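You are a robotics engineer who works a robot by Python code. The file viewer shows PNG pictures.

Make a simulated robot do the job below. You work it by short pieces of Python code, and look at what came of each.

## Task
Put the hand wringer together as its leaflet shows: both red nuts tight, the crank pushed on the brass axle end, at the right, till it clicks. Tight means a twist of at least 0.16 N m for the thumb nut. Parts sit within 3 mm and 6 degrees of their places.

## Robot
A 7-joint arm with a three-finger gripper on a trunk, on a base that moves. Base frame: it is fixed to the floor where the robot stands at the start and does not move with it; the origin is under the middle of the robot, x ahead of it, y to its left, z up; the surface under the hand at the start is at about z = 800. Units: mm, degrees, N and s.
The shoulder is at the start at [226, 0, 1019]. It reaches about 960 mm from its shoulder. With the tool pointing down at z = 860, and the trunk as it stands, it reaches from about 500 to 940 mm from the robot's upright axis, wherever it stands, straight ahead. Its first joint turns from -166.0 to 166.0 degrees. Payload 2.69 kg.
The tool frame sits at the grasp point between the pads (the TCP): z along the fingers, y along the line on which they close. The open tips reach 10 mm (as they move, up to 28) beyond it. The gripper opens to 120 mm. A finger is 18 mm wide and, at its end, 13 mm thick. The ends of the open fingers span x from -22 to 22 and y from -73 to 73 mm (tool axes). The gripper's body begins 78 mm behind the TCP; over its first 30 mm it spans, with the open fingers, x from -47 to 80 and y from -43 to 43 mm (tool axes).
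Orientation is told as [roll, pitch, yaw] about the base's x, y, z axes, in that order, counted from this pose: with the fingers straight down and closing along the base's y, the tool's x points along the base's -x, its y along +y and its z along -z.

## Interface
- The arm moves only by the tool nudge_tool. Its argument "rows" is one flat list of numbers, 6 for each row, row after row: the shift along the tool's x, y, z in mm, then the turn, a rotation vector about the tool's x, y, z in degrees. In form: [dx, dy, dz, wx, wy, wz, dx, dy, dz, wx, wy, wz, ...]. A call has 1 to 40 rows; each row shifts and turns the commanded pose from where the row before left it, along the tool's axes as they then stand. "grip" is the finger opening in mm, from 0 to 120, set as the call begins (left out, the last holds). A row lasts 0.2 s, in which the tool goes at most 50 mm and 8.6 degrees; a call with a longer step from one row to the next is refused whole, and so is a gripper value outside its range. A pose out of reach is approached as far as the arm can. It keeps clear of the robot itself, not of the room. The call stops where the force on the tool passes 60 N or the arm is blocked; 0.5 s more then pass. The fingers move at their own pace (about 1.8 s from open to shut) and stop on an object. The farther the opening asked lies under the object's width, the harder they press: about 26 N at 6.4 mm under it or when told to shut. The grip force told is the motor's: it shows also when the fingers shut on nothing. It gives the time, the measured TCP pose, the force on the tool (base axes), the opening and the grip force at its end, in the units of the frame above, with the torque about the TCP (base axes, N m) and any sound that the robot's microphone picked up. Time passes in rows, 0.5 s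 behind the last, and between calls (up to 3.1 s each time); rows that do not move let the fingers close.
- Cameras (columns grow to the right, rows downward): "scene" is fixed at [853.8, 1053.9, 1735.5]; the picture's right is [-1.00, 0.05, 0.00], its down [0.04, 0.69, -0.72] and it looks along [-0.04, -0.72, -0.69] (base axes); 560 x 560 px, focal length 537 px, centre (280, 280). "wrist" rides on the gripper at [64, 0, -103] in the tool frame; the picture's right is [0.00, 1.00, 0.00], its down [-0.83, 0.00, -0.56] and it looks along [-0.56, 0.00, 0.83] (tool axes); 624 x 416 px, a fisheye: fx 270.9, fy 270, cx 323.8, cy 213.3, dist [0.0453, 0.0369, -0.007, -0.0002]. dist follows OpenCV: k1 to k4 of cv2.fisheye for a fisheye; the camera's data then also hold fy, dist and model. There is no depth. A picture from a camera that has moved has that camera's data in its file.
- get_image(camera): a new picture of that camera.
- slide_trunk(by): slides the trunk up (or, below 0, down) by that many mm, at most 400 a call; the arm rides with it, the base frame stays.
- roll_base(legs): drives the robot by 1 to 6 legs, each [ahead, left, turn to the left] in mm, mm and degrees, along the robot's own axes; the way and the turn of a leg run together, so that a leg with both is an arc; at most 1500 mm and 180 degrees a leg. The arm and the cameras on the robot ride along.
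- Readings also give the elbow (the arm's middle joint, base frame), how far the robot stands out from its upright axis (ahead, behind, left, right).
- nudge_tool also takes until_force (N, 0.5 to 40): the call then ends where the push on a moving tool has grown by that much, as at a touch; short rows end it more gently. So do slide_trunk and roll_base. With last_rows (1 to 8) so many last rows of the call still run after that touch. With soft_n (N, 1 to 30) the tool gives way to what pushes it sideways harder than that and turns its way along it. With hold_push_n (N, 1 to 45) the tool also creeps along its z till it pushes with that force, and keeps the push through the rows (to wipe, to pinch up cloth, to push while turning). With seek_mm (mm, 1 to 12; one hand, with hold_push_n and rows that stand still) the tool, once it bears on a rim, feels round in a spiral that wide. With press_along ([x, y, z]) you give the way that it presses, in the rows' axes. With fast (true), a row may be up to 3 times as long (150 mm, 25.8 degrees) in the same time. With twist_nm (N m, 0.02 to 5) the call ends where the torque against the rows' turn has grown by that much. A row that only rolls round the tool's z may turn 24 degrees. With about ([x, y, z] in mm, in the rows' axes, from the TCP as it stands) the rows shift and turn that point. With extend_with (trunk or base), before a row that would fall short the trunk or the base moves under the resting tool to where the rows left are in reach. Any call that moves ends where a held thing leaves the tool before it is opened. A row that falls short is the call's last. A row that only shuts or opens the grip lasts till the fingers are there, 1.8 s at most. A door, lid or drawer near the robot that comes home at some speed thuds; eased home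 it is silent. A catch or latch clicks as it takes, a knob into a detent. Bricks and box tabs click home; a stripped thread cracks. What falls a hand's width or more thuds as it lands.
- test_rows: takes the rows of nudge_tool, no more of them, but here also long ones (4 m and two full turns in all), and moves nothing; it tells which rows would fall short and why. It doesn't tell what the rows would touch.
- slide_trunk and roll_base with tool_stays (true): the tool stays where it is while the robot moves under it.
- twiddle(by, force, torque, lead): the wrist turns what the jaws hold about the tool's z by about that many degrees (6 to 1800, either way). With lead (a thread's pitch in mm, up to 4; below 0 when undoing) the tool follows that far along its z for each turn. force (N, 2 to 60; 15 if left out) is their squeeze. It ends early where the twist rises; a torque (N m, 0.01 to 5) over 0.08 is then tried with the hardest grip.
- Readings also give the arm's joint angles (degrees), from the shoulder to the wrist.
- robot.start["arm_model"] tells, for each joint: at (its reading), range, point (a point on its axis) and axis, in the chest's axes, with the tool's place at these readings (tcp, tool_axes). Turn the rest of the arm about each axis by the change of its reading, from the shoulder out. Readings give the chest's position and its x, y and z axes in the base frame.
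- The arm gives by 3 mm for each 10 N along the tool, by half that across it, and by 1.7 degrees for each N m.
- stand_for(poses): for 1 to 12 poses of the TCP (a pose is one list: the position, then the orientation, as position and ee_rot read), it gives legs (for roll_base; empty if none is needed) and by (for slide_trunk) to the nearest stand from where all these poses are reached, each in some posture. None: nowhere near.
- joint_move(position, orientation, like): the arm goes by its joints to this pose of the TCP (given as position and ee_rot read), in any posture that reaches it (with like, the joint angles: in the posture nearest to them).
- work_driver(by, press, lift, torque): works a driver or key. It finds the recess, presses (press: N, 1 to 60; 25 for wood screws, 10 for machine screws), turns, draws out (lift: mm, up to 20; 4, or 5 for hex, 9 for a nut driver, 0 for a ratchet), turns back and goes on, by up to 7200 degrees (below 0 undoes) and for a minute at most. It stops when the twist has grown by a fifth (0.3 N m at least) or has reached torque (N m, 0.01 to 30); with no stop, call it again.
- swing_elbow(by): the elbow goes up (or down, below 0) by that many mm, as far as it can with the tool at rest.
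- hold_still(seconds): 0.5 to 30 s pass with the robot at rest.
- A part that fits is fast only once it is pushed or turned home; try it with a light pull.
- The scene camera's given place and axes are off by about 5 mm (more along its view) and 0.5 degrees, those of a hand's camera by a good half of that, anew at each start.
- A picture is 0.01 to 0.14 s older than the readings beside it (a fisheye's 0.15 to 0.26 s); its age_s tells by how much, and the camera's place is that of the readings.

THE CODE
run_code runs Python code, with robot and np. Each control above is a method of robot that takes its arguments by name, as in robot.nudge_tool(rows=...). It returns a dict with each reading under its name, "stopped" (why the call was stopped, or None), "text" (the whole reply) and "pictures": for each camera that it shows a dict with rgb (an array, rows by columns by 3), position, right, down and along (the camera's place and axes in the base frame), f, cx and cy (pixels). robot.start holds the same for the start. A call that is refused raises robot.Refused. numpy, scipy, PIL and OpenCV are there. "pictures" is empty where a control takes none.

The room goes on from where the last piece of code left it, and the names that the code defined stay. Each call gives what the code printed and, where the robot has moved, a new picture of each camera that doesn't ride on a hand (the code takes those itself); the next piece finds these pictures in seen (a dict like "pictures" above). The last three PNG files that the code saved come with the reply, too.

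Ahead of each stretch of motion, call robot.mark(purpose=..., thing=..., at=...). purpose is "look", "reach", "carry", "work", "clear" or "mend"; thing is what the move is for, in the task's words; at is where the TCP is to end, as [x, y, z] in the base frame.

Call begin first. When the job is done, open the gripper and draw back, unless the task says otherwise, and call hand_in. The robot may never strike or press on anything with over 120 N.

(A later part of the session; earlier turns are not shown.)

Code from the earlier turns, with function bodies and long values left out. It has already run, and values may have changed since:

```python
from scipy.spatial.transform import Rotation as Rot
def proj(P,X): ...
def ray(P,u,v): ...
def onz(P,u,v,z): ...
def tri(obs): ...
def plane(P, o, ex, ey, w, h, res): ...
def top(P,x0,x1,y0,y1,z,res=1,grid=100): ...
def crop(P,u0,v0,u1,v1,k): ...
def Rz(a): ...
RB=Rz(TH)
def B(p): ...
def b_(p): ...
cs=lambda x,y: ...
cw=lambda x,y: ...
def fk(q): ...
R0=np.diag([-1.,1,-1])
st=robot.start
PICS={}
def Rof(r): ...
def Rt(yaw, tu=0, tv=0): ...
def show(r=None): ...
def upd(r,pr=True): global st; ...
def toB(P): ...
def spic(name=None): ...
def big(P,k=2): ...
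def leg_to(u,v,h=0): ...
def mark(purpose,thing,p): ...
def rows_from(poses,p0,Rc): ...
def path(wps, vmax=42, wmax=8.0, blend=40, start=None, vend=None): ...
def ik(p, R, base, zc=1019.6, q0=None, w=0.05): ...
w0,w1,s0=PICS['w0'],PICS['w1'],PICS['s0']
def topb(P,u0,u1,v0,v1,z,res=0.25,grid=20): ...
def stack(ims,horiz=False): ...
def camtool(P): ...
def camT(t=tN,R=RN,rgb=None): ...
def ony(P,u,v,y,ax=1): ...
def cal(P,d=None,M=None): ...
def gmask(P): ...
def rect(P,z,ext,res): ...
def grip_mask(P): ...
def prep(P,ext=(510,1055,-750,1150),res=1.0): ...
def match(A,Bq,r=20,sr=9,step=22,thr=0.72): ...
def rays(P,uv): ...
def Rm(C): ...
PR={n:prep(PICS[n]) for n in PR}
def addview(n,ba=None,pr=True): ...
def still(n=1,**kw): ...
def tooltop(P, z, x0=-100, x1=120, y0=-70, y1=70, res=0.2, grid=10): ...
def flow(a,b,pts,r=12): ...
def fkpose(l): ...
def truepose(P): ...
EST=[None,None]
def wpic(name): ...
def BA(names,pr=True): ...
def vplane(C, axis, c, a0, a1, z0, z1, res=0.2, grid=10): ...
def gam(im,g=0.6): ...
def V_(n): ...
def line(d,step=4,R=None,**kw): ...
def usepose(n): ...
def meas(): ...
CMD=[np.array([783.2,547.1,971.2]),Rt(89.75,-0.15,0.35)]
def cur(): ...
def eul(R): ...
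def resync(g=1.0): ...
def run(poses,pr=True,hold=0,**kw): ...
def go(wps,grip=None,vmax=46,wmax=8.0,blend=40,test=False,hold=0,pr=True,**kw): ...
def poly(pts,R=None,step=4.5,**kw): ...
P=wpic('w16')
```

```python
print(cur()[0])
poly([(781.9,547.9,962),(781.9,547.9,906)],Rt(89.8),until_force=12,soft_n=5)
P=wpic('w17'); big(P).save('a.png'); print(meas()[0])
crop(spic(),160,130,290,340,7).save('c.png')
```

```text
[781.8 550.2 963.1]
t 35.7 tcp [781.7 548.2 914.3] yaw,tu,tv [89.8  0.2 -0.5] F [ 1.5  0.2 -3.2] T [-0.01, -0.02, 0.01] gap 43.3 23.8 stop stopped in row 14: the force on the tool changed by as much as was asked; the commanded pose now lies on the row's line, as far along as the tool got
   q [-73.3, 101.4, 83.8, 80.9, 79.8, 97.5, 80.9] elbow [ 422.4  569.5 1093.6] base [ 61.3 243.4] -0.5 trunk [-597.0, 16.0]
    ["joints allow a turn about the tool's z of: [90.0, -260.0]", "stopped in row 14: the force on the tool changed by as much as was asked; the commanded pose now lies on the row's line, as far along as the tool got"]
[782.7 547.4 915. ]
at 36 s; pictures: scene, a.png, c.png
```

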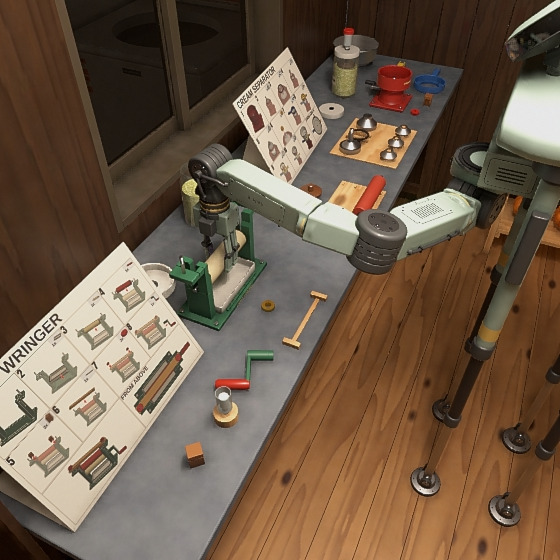

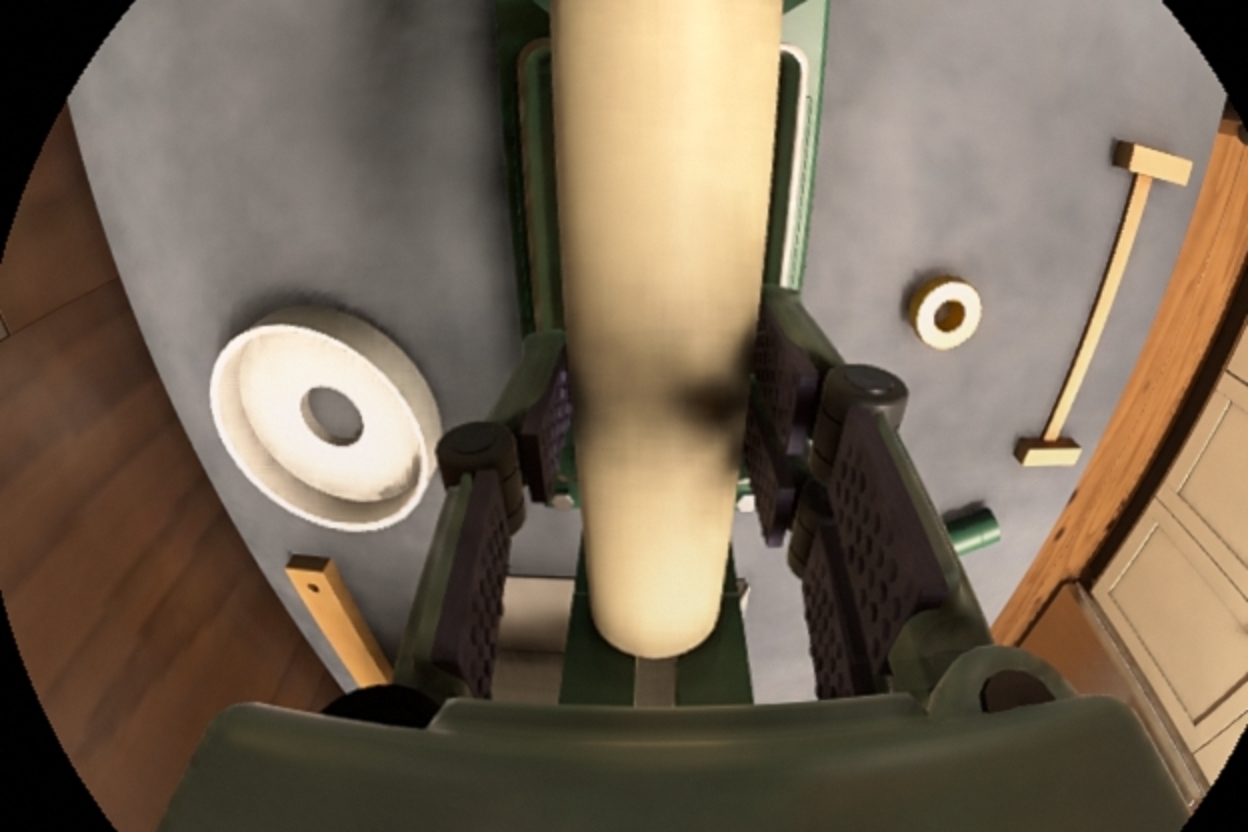

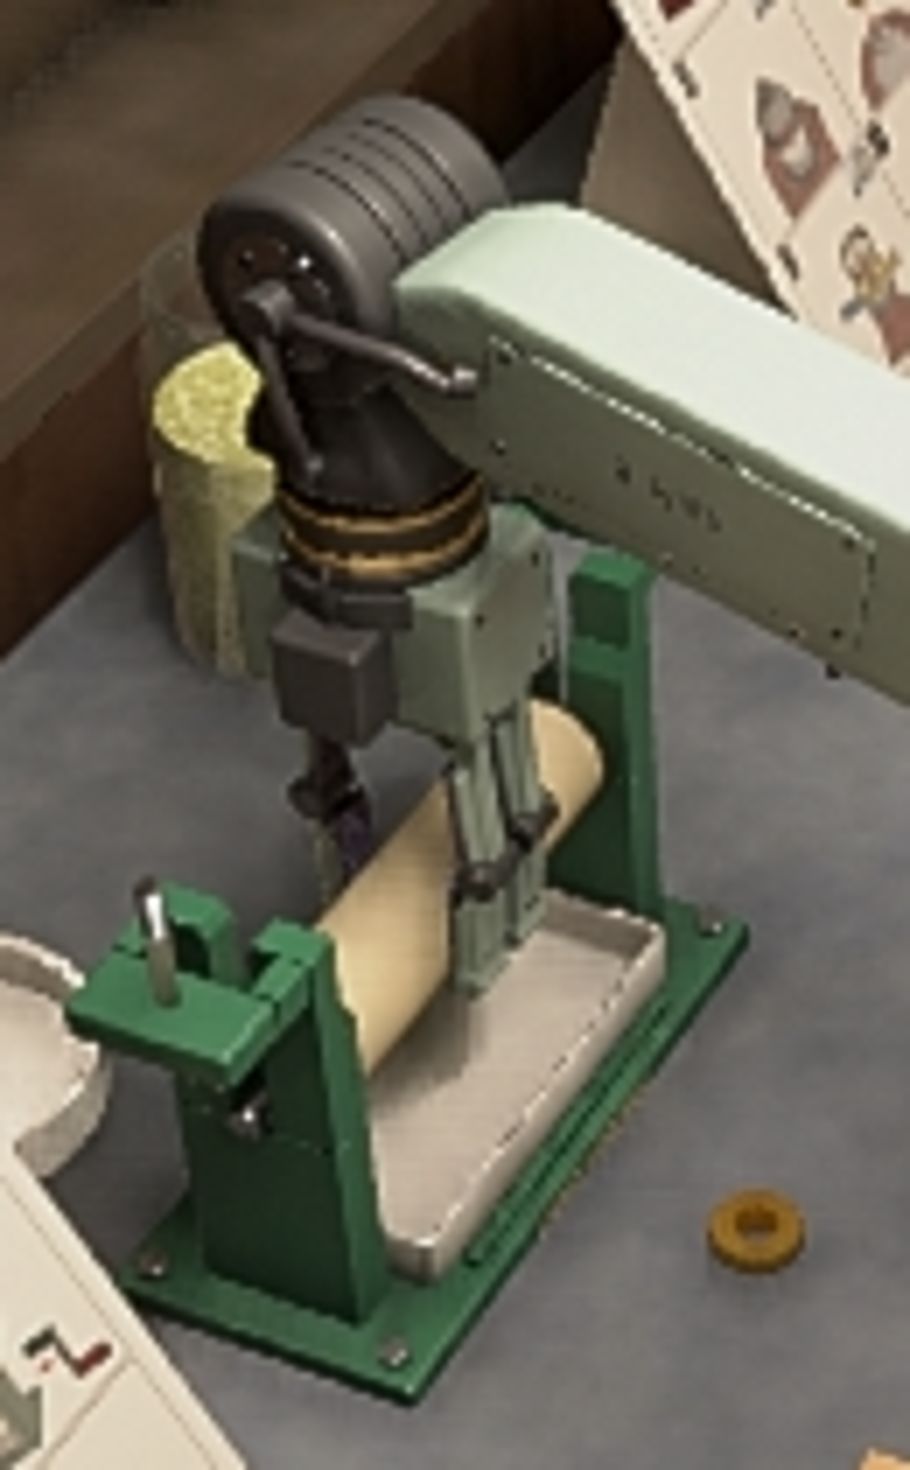

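```python
mark('clear','cream roller',[690,530,975])
still(1,grip=62)
mark('reach','red roller',[569.7,69,843])
go([([782.5,547.5,975],None),([670,520,985],None),([569.7,69,925],Rt(89.8))],vmax=48,blend=35)
P=wpic('w18'); big(P).save('a.png'); addview('w18',list(PR)+['w18'])
stack([topb(V_(n),530,620,-70,210,827.3,0.2,10) for n in ('w18','w12','w1')]).save('b.png')
```

```text
t 36.5 tcp [782.8 548.9 913.7] yaw,tu,tv [89.8  0.2 -0.5] F [ 0.5 -0.2 -0.8] T [0.04, 0.02, -0.01] gap 62.0 0.2 stop None
   q [-73.3, 101.3, 83.8, 81.0, 79.9, 97.4, 80.9] elbow [ 422.4  569.5 1093.6] base [ 61.3 243.4] -0.5 trunk [-597.0, 16.0]
    ['mean force: [-0.27, -0.13, -0.75]', "joints allow a turn about the tool's z of: [90.0, -260.0]"]
t 40.0 tcp [569.8  70.2 923.4] yaw,tu,tv [89.9  0.3 -0.2] F [ 1.  -0.   0.7] T [0.02, 0.03, 0.02] gap 62.0 0.1 stop None
   q [-39.4, 109.5, 73.1, 131.4, 64.7, 89.4, -5.0] elbow [ 571.8  429.4 1147.9] base [ 61.3 243.5] -0.5 trunk [-597.0, 16.0]
    ["joints allow a turn about the tool's z of: [180.0, -170.0]"]
    off cmd [ 0.   0.4 -1.3] [0.27, -0.25, 0.03]
matches 101
mount [1.01, -3.76, 1.78, -0.04, 0.03, -0.42] sd [0.45, 0.24, 1.49, 0.06, 0.06, 0.07, 1.51] z 797.6 scene [-3.28, 1.34, -3.59, 0.39, -0.11, 0.11] fing [-1.4 -0.6  0.3 -0.2] cost 264 2937
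   w11 [1.36, 0.6, -0.14, 0.01, -0.23, -0.01] [660.1 555.3 915.5] [90.09, 0.21, -0.4]
   w12 [0.3, -0.01, 0.4, 0.13, -0.08, -0.11] [652.   67.4 935.1] [90.18, 0.06, 0.52]
   w14 [-0.5, 0.19, 0.26, 0.01, 0.09, 0.11] [ 782.5  554.1 1006. ] [89.78, -0.04, -0.31]
   w18 [-0.29, 0.09, 0.62, 0.05, 0.02, 0.0] [569.8  69.6 924.5] [89.95, 0.33, -0.24]
at 40 s; pictures: scene, a.png, b.png
```

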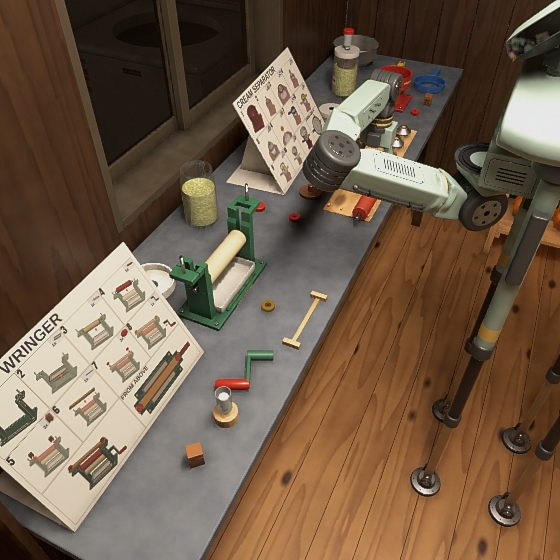

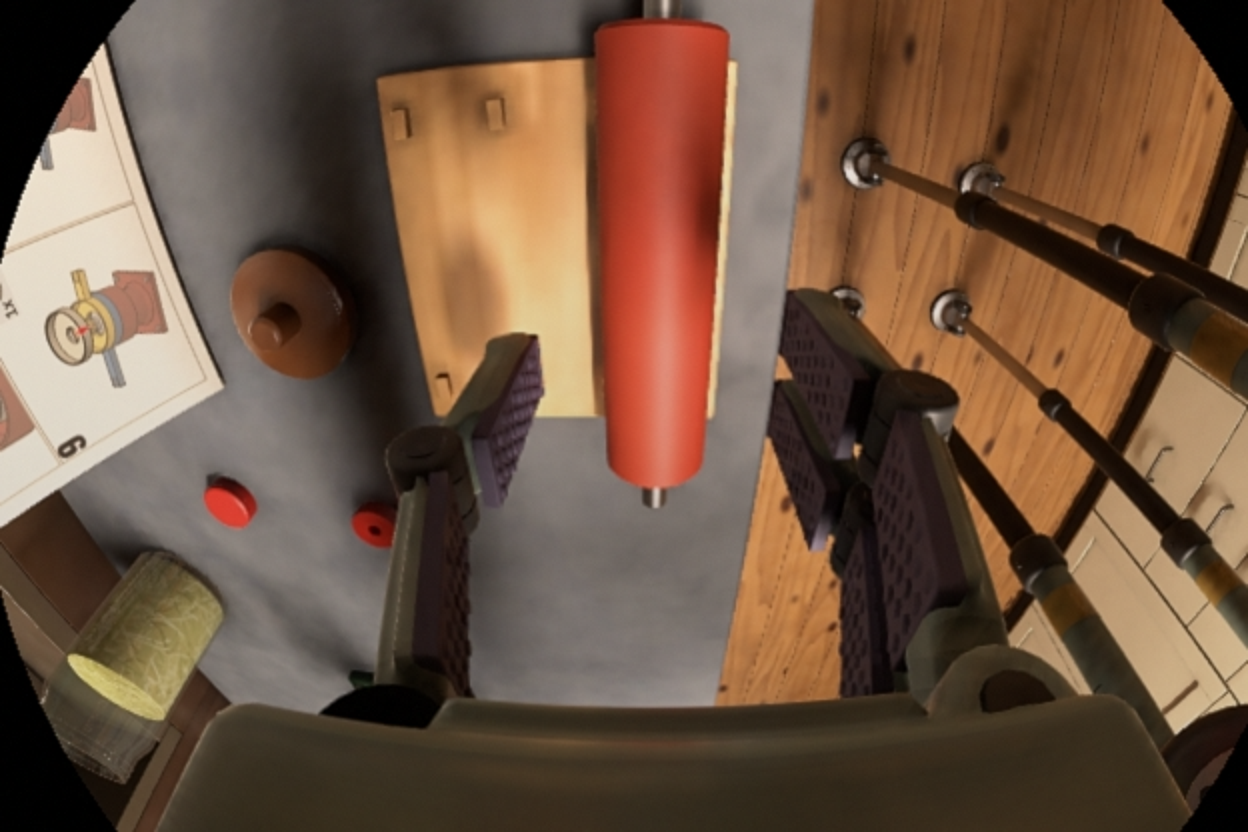

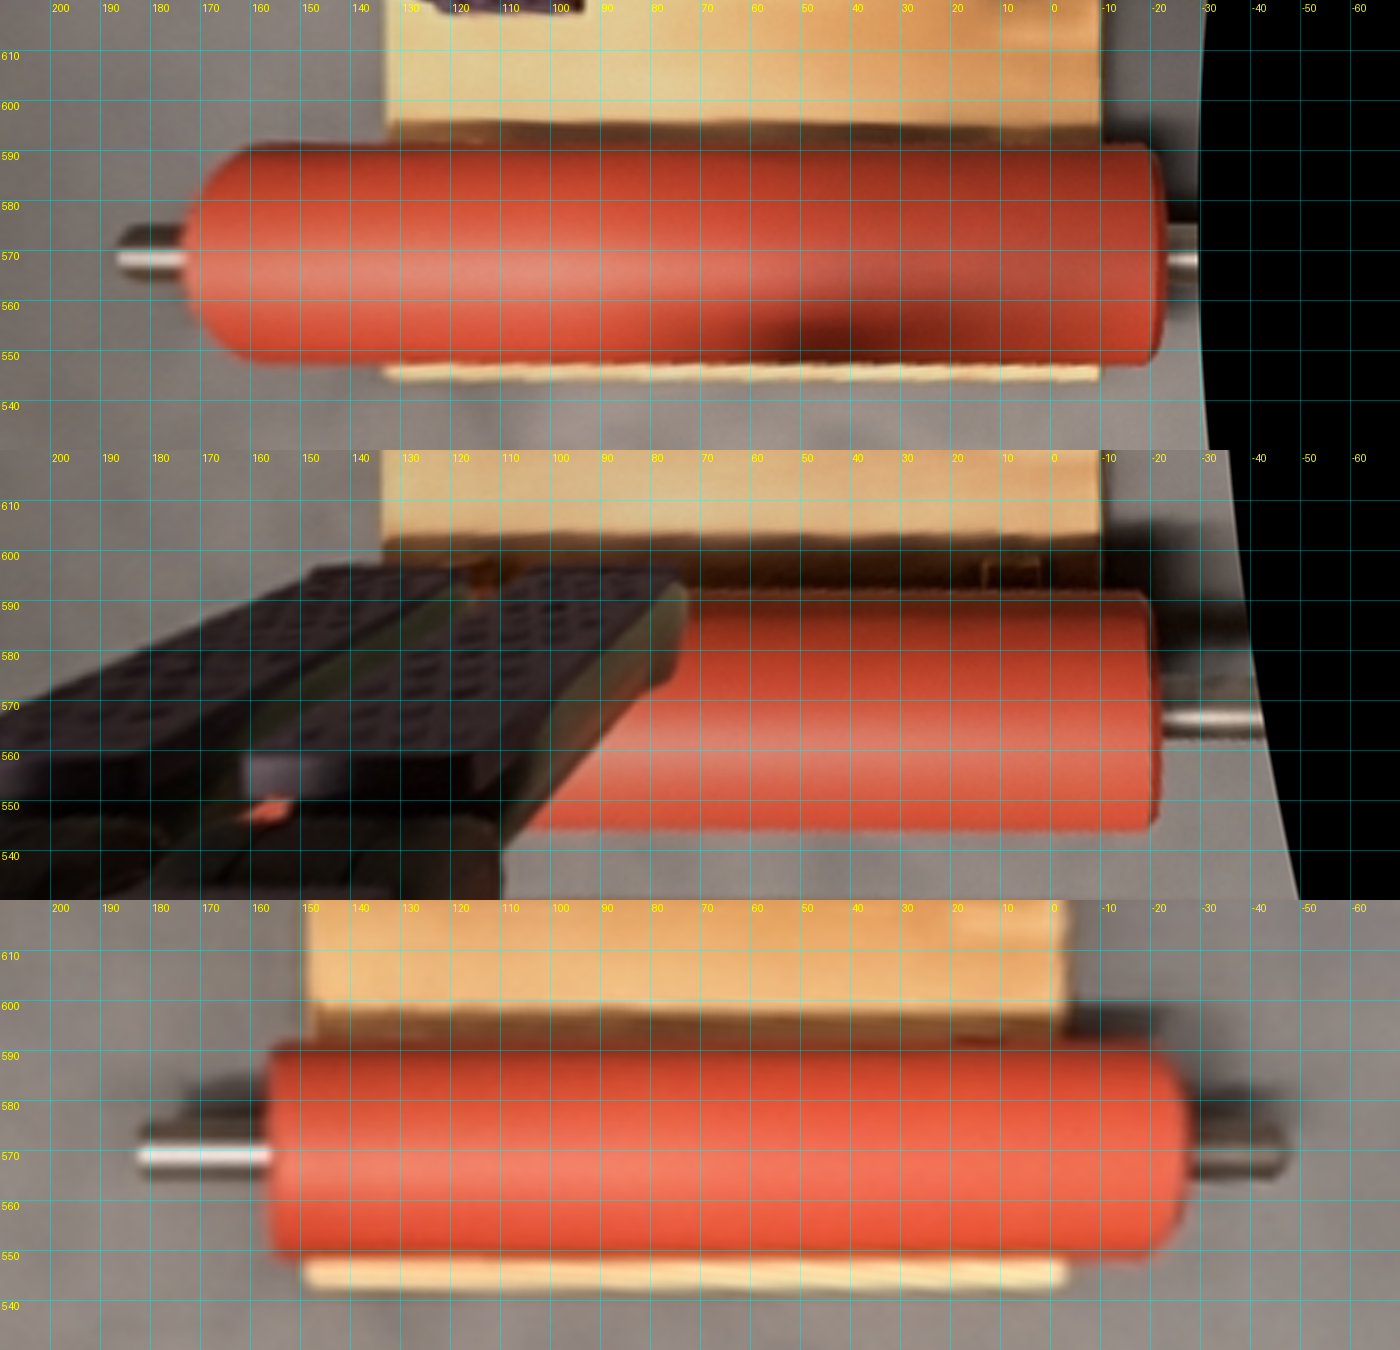

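```python
go([([569.3,68.2,843],Rt(89.9))],vmax=32)
still(1,grip=34)
P=wpic('w19'); print(meas()[0])
mark('carry','red roller',[782,548,959])
go([([571,70,905],None),([670,538,1022],None),([782,548,1007],Rt(89.8))],vmax=46,blend=50)
P=wpic('w20'); big(P).save('a.png'); print(meas()[0],eul(meas()[1]))
stack([tooltop(PICS[n],16.5,-130,110,-50,50) for n in ('w17','w19','w20')],True).save('b.png')
```

```text
t 41.1 tcp [571.   68.  841.5] yaw,tu,tv [89.8  0.1 -0.2] F [-0.7 -0.7 -0.2] T [-0.0, 0.02, 0.02] gap 62.0 0.1 stop None
   q [-37.7, 105.2, 85.5, 135.5, 76.3, 82.4, -7.7] elbow [ 586.2  427.6 1117.3] base [ 61.3 243.4] -0.5 trunk [-597.0, 16.0]
    ["joints allow a turn about the tool's z of: [180.0, -170.0]"]
    off cmd [ 0.9 -0.7 -1.4] [0.08, -0.2, -0.15]
t 42.1 tcp [570.3  68.1 842. ] yaw,tu,tv [89.8  0.1 -0.1] F [-2.4 -1.6  0. ] T [0.02, 0.08, 0.0] gap 43.4 23.3 stop None
   q [-37.8, 105.2, 85.4, 135.5, 76.1, 82.5, -7.6] elbow [ 583.1  427.4 1116.5] base [ 61.3 243.4] -0.5 trunk [-597.0, 16.0]
    ['mean force: [-1.31, 0.41, 0.44]', "joints allow a turn about the tool's z of: [180.0, -170.0]"]
[569.8  67.8 842.1]
t 46.5 tcp [ 781.9  549.7 1008.3] yaw,tu,tv [89.9 -0.1  0.2] F [ 0.3 -0.8 -3.4] T [0.01, 0.04, 0.01] gap 43.4 23.5 stop None
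   q [-70.6, 108.3, 79.3, 72.6, 74.9, 105.3, 83.9] elbow [ 437.7  552.6 1141.9] base [ 61.3 243.4] -0.5 trunk [-597.0, 16.0]
    ["joints allow a turn about the tool's z of: [90.0, -170.0]"]
    off cmd [-1.   1.2  1. ] [-0.18, 0.17, 0.05]
[ 781.3  548.7 1008. ] [89.98, -0.17, 0.17]
at 46 s; pictures: scene, a.png, b.png
```

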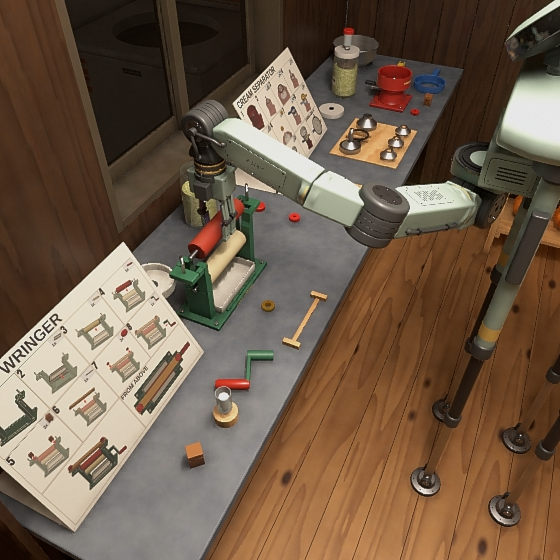

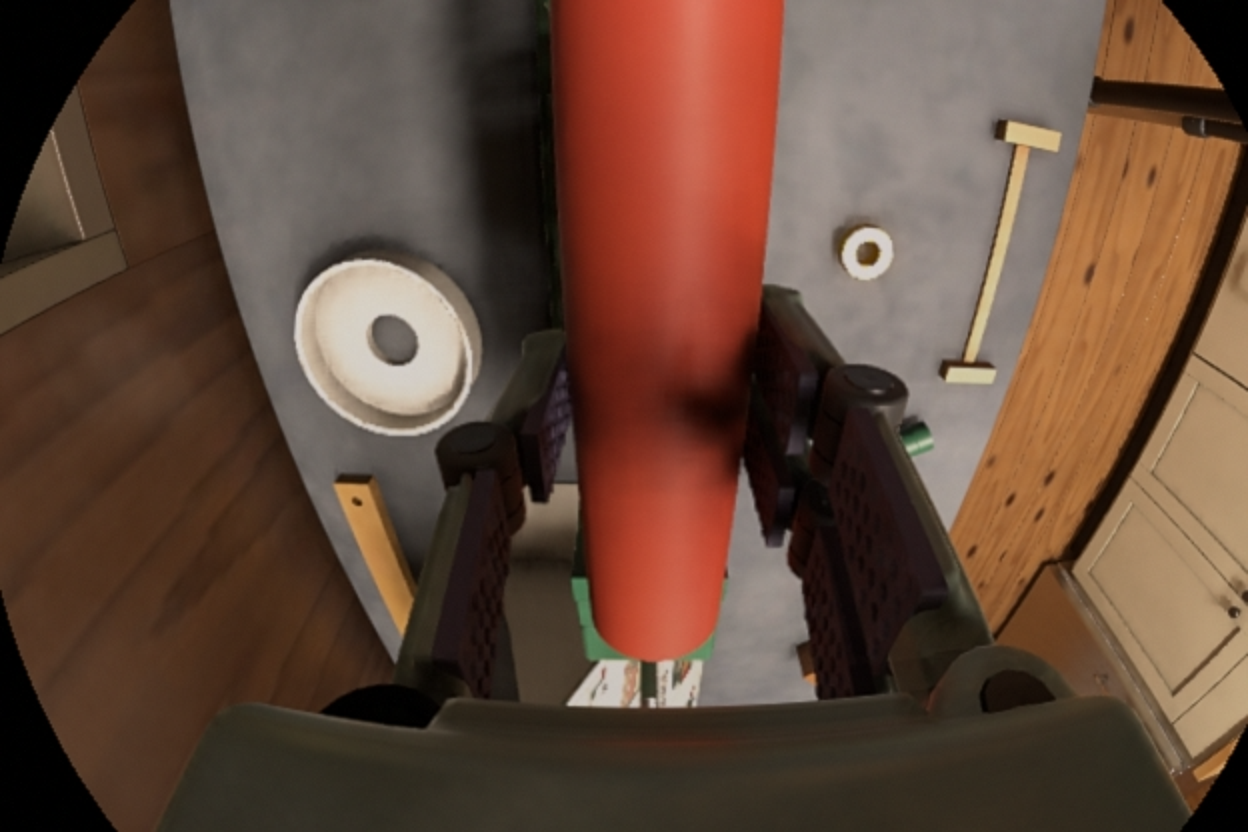

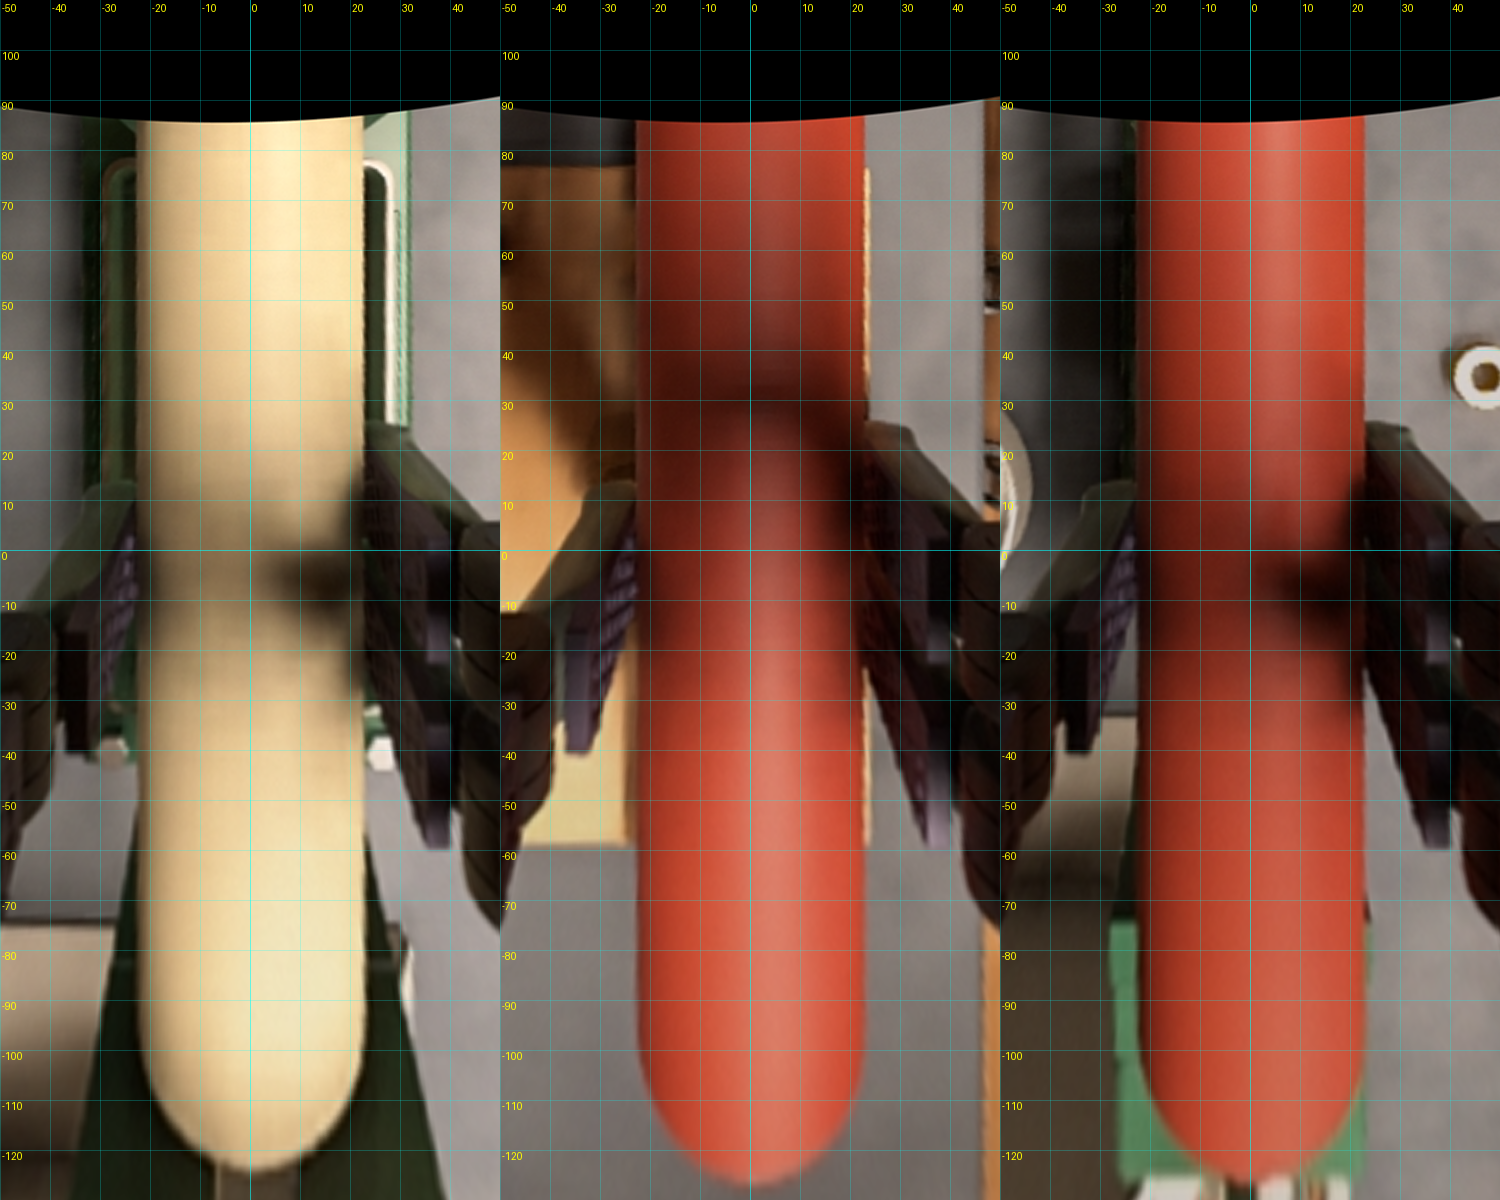

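```python
print(cur()[0])
poly([(782.9,547.6,1003),(782.9,547.6,950)],Rt(89.8),until_force=12,soft_n=5)
P=wpic('w21'); big(P).save('a.png'); print(meas()[0])
crop(spic(),160,130,290,340,7).save('c.png')
```

```text
[ 781.8  548.3 1007.3]
t 49.9 tcp [782.  547.6 957.8] yaw,tu,tv [89.8 -0.1 -0.1] F [-0.6  0.3 -3.3] T [-0.0, 0.01, 0.02] gap 43.4 22.7 stop stopped in row 13: the force on the tool changed by as much as was asked; the commanded pose now lies on the row's line, as far along as the tool got
   q [-72.1, 104.5, 81.6, 77.6, 77.4, 101.0, 82.0] elbow [ 431.7  562.8 1115.3] base [ 61.3 243.4] -0.5 trunk [-598.0, 15.0]
    ["joints allow a turn about the tool's z of: [90.0, -230.0]", "stopped in row 13: the force on the tool changed by as much as was asked; the commanded pose now lies on the row's line, as far along as the tool got"]
[782.  547.1 957.7]
at 50 s; pictures: scene, a.png, c.png
```

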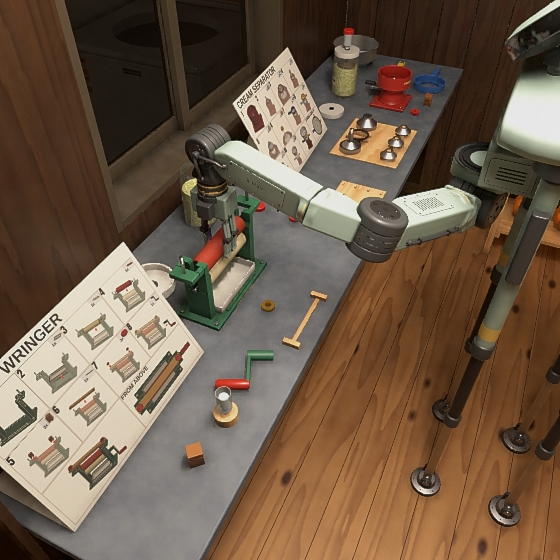

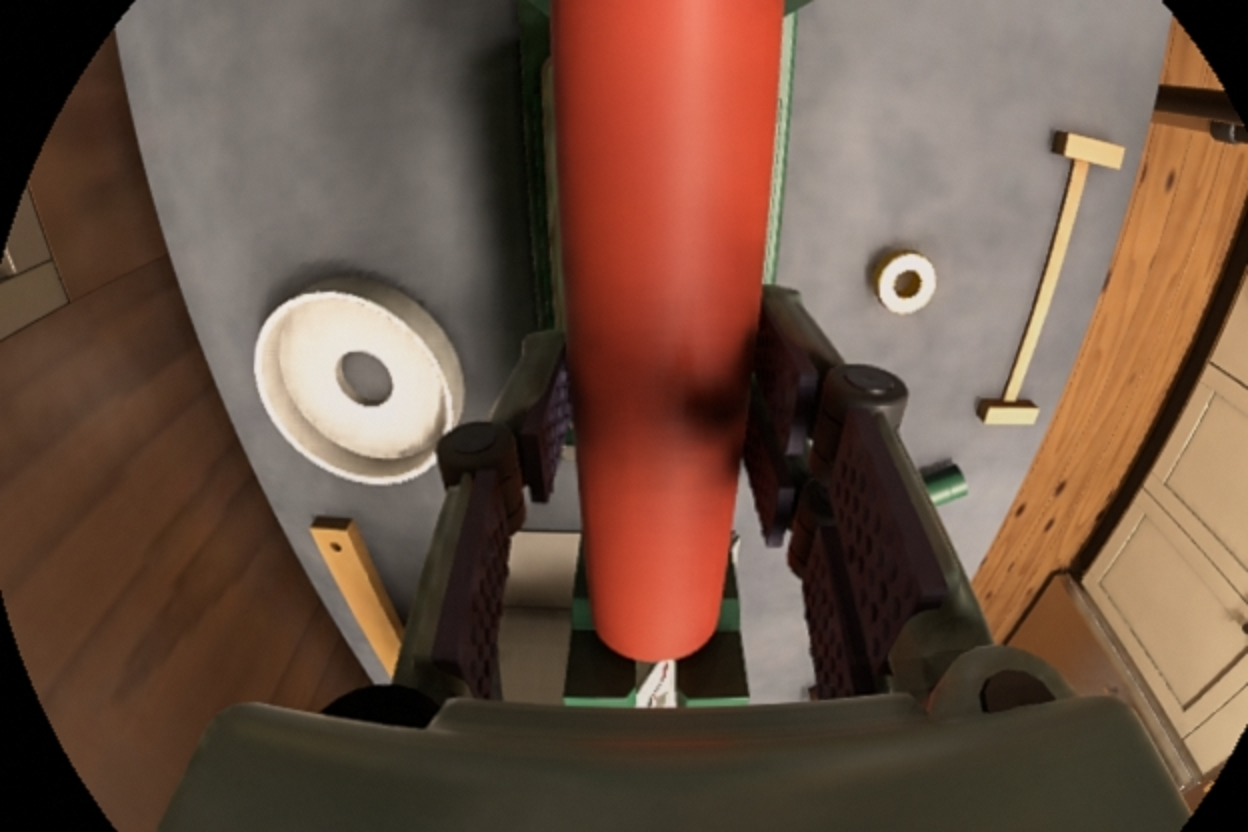

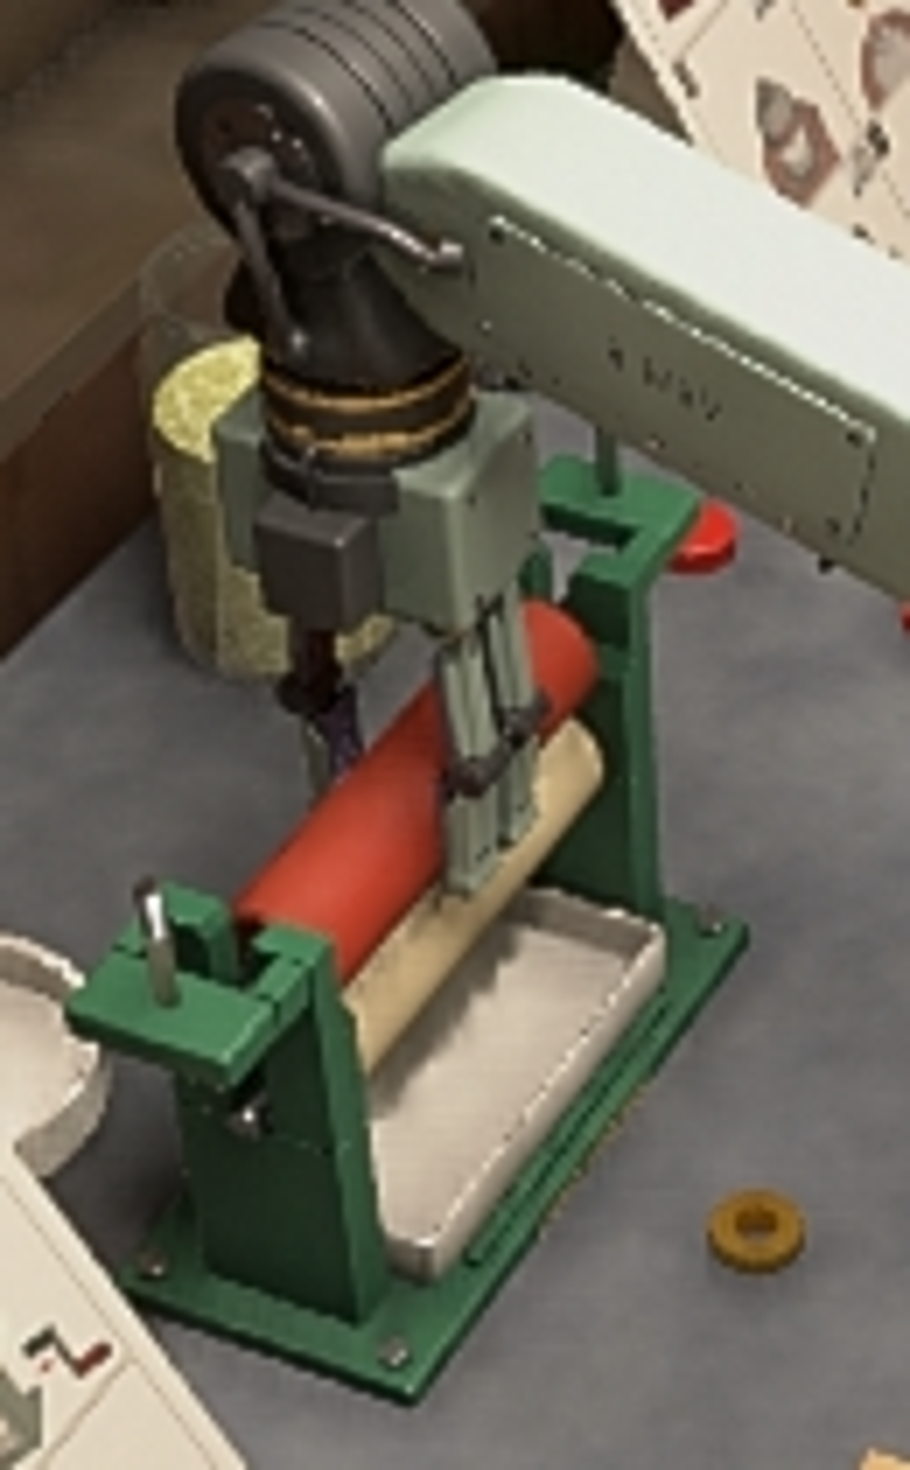

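```python
sp=spic()
acc=np.mean([robot.get_image(camera='scene')['pictures']['scene']['rgb'].astype(float) for i in range(6)],0)
SA=dict(s0); SA['rgb']=acc.astype(np.uint8)
stack([gam(crop(SA,175,432,215,477,20),0.7),gam(crop(SA,405,82,445,127,20),0.7)],True).save('a.png')
gam(crop(SA,20,400,70,470,20),0.8).save('b.png')
for z in (798,835,845):
    print(z,[onz(s0,x/3,y/3,z)[:2] for x,y in [(557,1338),(600,1327),(608,1362),(566,1374)]],[onz(s0,x/3,y/3,z)[:2] for x,y in [(570,1402),(614,1392)]])
print(onz(s0,310+1050/9,20+775/9,798),onz(s0,310+1070/9,20+675/9,840),onz(s0,310+945/9,20+820/9,810))
print(onz(cal(w1),55/2,225/2,810),onz(cal(w1),12/2,228/2,830))
```

```text
798 [array([641.3, 946. ]), array([620.6, 928. ]), array([603.6, 946.5]), array([623.1, 964.5])] [array([611.1, 979.1]), array([590. , 962.1])]
835 [array([626.1, 961.3]), array([606.3, 944. ]), array([589.9, 961.8]), array([608.7, 979. ])] [array([597.1, 993.1]), array([576.8, 976.8])]
845 [array([622. , 965.5]), array([602.4, 948.4]), array([586.2, 965.9]), array([604.8, 983. ])] [array([593.3, 996.9]), array([573.3, 980.7])]
[ 569.3 -615.8  798. ] [ 569.7 -618.9  840. ] [ 594.2 -534.3  810. ]
[ 593.3 -528.   810. ] [ 580.8 -586.9  830. ]
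at 50 s; pictures: a.png, b.png
```

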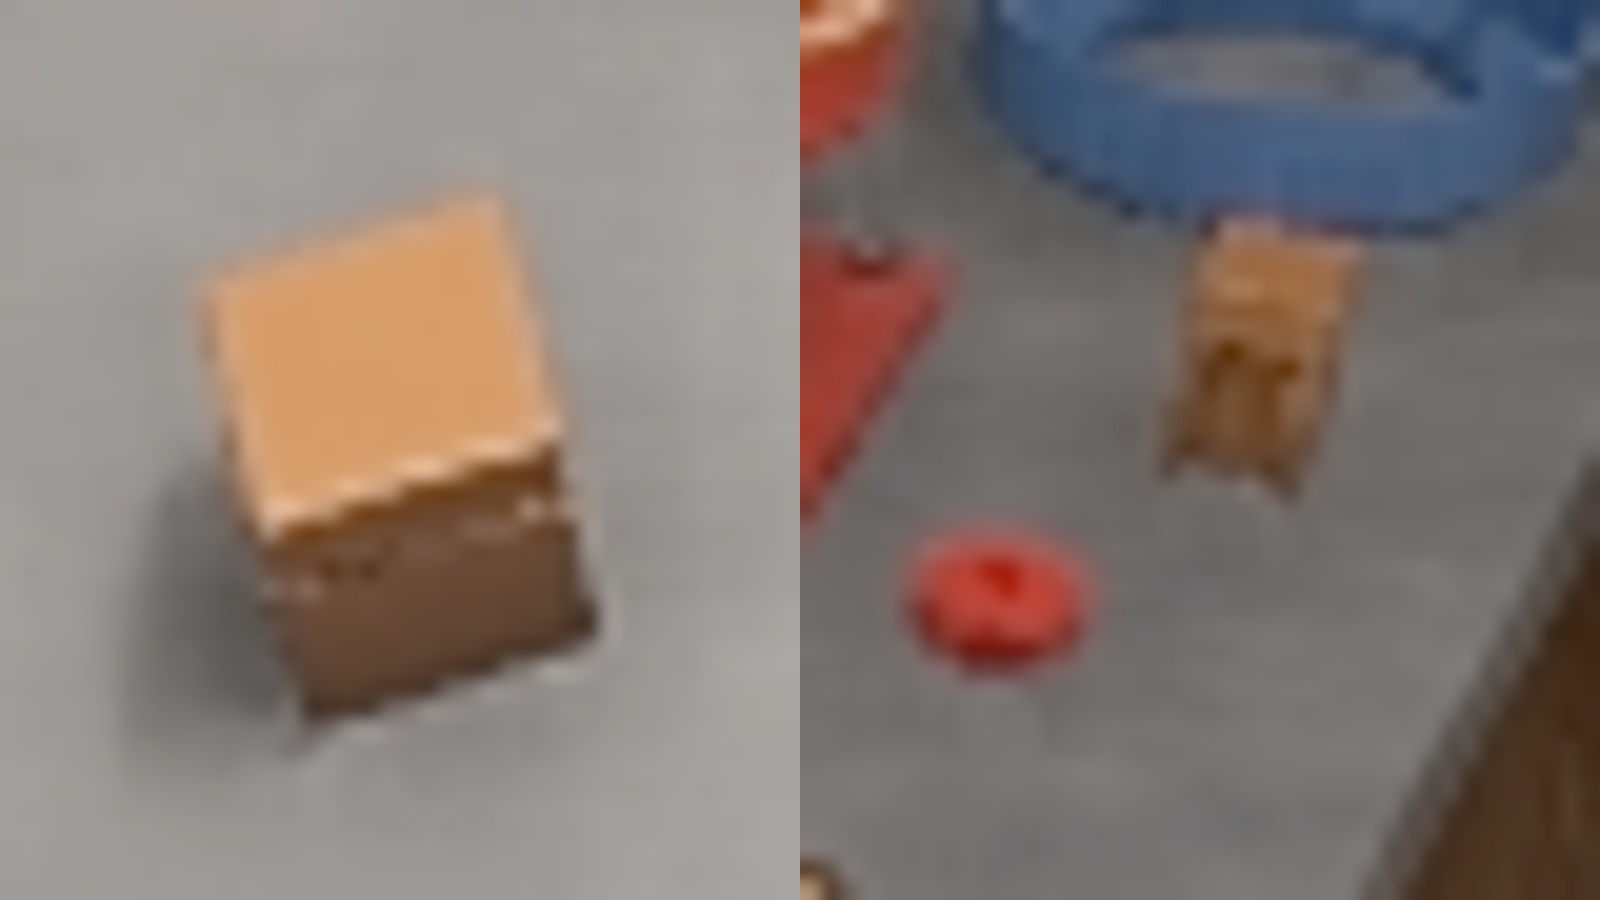

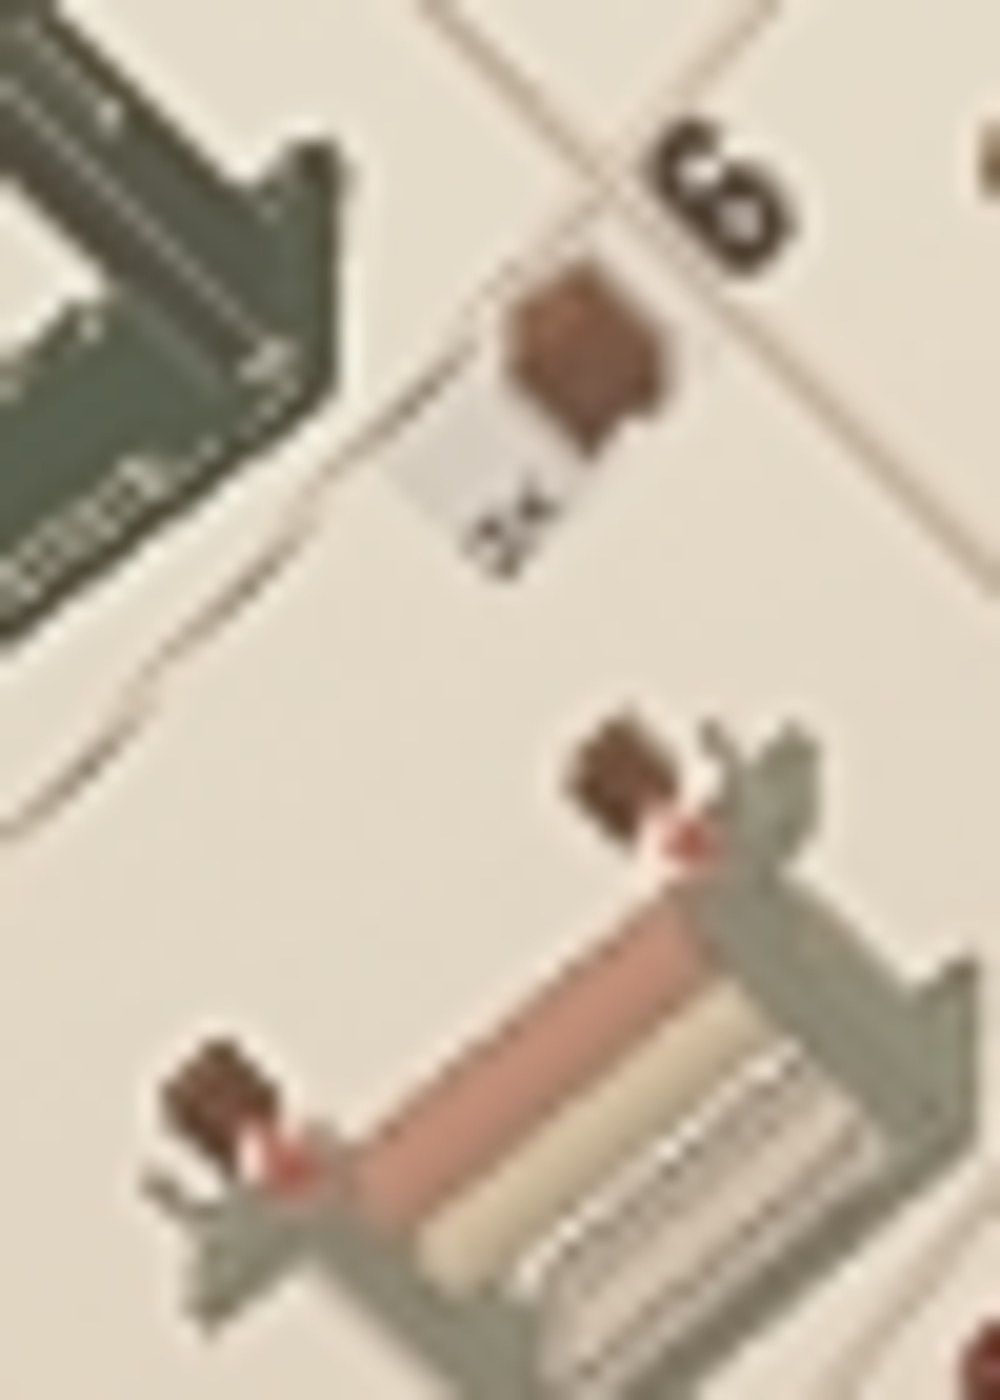

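```python
topb(SA,-500,800,-1400,900,0,1.6,100).save('a.png')
topb(SA,480,900,-1000,-400,800,0.5,50).save('b.png')
for base in [(70,-150,0),(70,-100,-15),(70,-50,-25)]:
  for p,y in [((570,-625,860),90),((570,-625,960),90),((570,-625,860),60)]:
    q,e,pts=ik(np.array(p),Rt(y),base,q0=[-39,109,73,131,65,89,-5]); print(base,p,q,round(e,1),pts[3])
```

```text
(70, -150, 0) (570, -625, 860) [ 13.8 102.9  91.5  91.5  77.2  88.2 -14.9] 0.0 [ 629.4 -268.1 1098.7]
(70, -150, 0) (570, -625, 960) [ 14.6 111.2  86.3  85.8  69.1  95.  -12. ] 0.0 [ 612.1 -268.4 1151.6]
(70, -150, 0) (570, -625, 860) [ 13.8 101.6  90.2  91.5  78.4  89.5  14.8] 0.0 [ 630.9 -268.4 1091.6]
(70, -100, -15) (570, -625, 860) [ -2.8 103.   91.5  92.3  77.1  88.1 -14.1] 0.0 [ 624.6 -267.4 1099.7]
(70, -100, -15) (570, -625, 960) [ -2.1 111.   85.8  86.7  69.2  95.1 -11.3] 0.0 [ 607.9 -268.  1150.9]
(70, -100, -15) (570, -625, 860) [ -2.8 101.6  90.1  92.3  78.4  89.4  15.6] 0.0 [ 626.3 -267.7 1092. ]
(70, -50, -25) (570, -625, 860) [-11.  102.5  91.9  87.9  77.5  88.7 -11.5] 0.0 [ 608.3 -265.3 1096.2]
(70, -50, -25) (570, -625, 960) [-10.  110.1  86.3  82.1  70.5  96.1  -8.9] 0.0 [ 592.2 -267.4 1145.3]
(70, -50, -25) (570, -625, 860) [-11.  101.2  90.5  87.9  78.8  89.9  18.2] 0.0 [ 609.7 -265.5 1089.2]
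at 50 s; pictures: a.png, b.png
```

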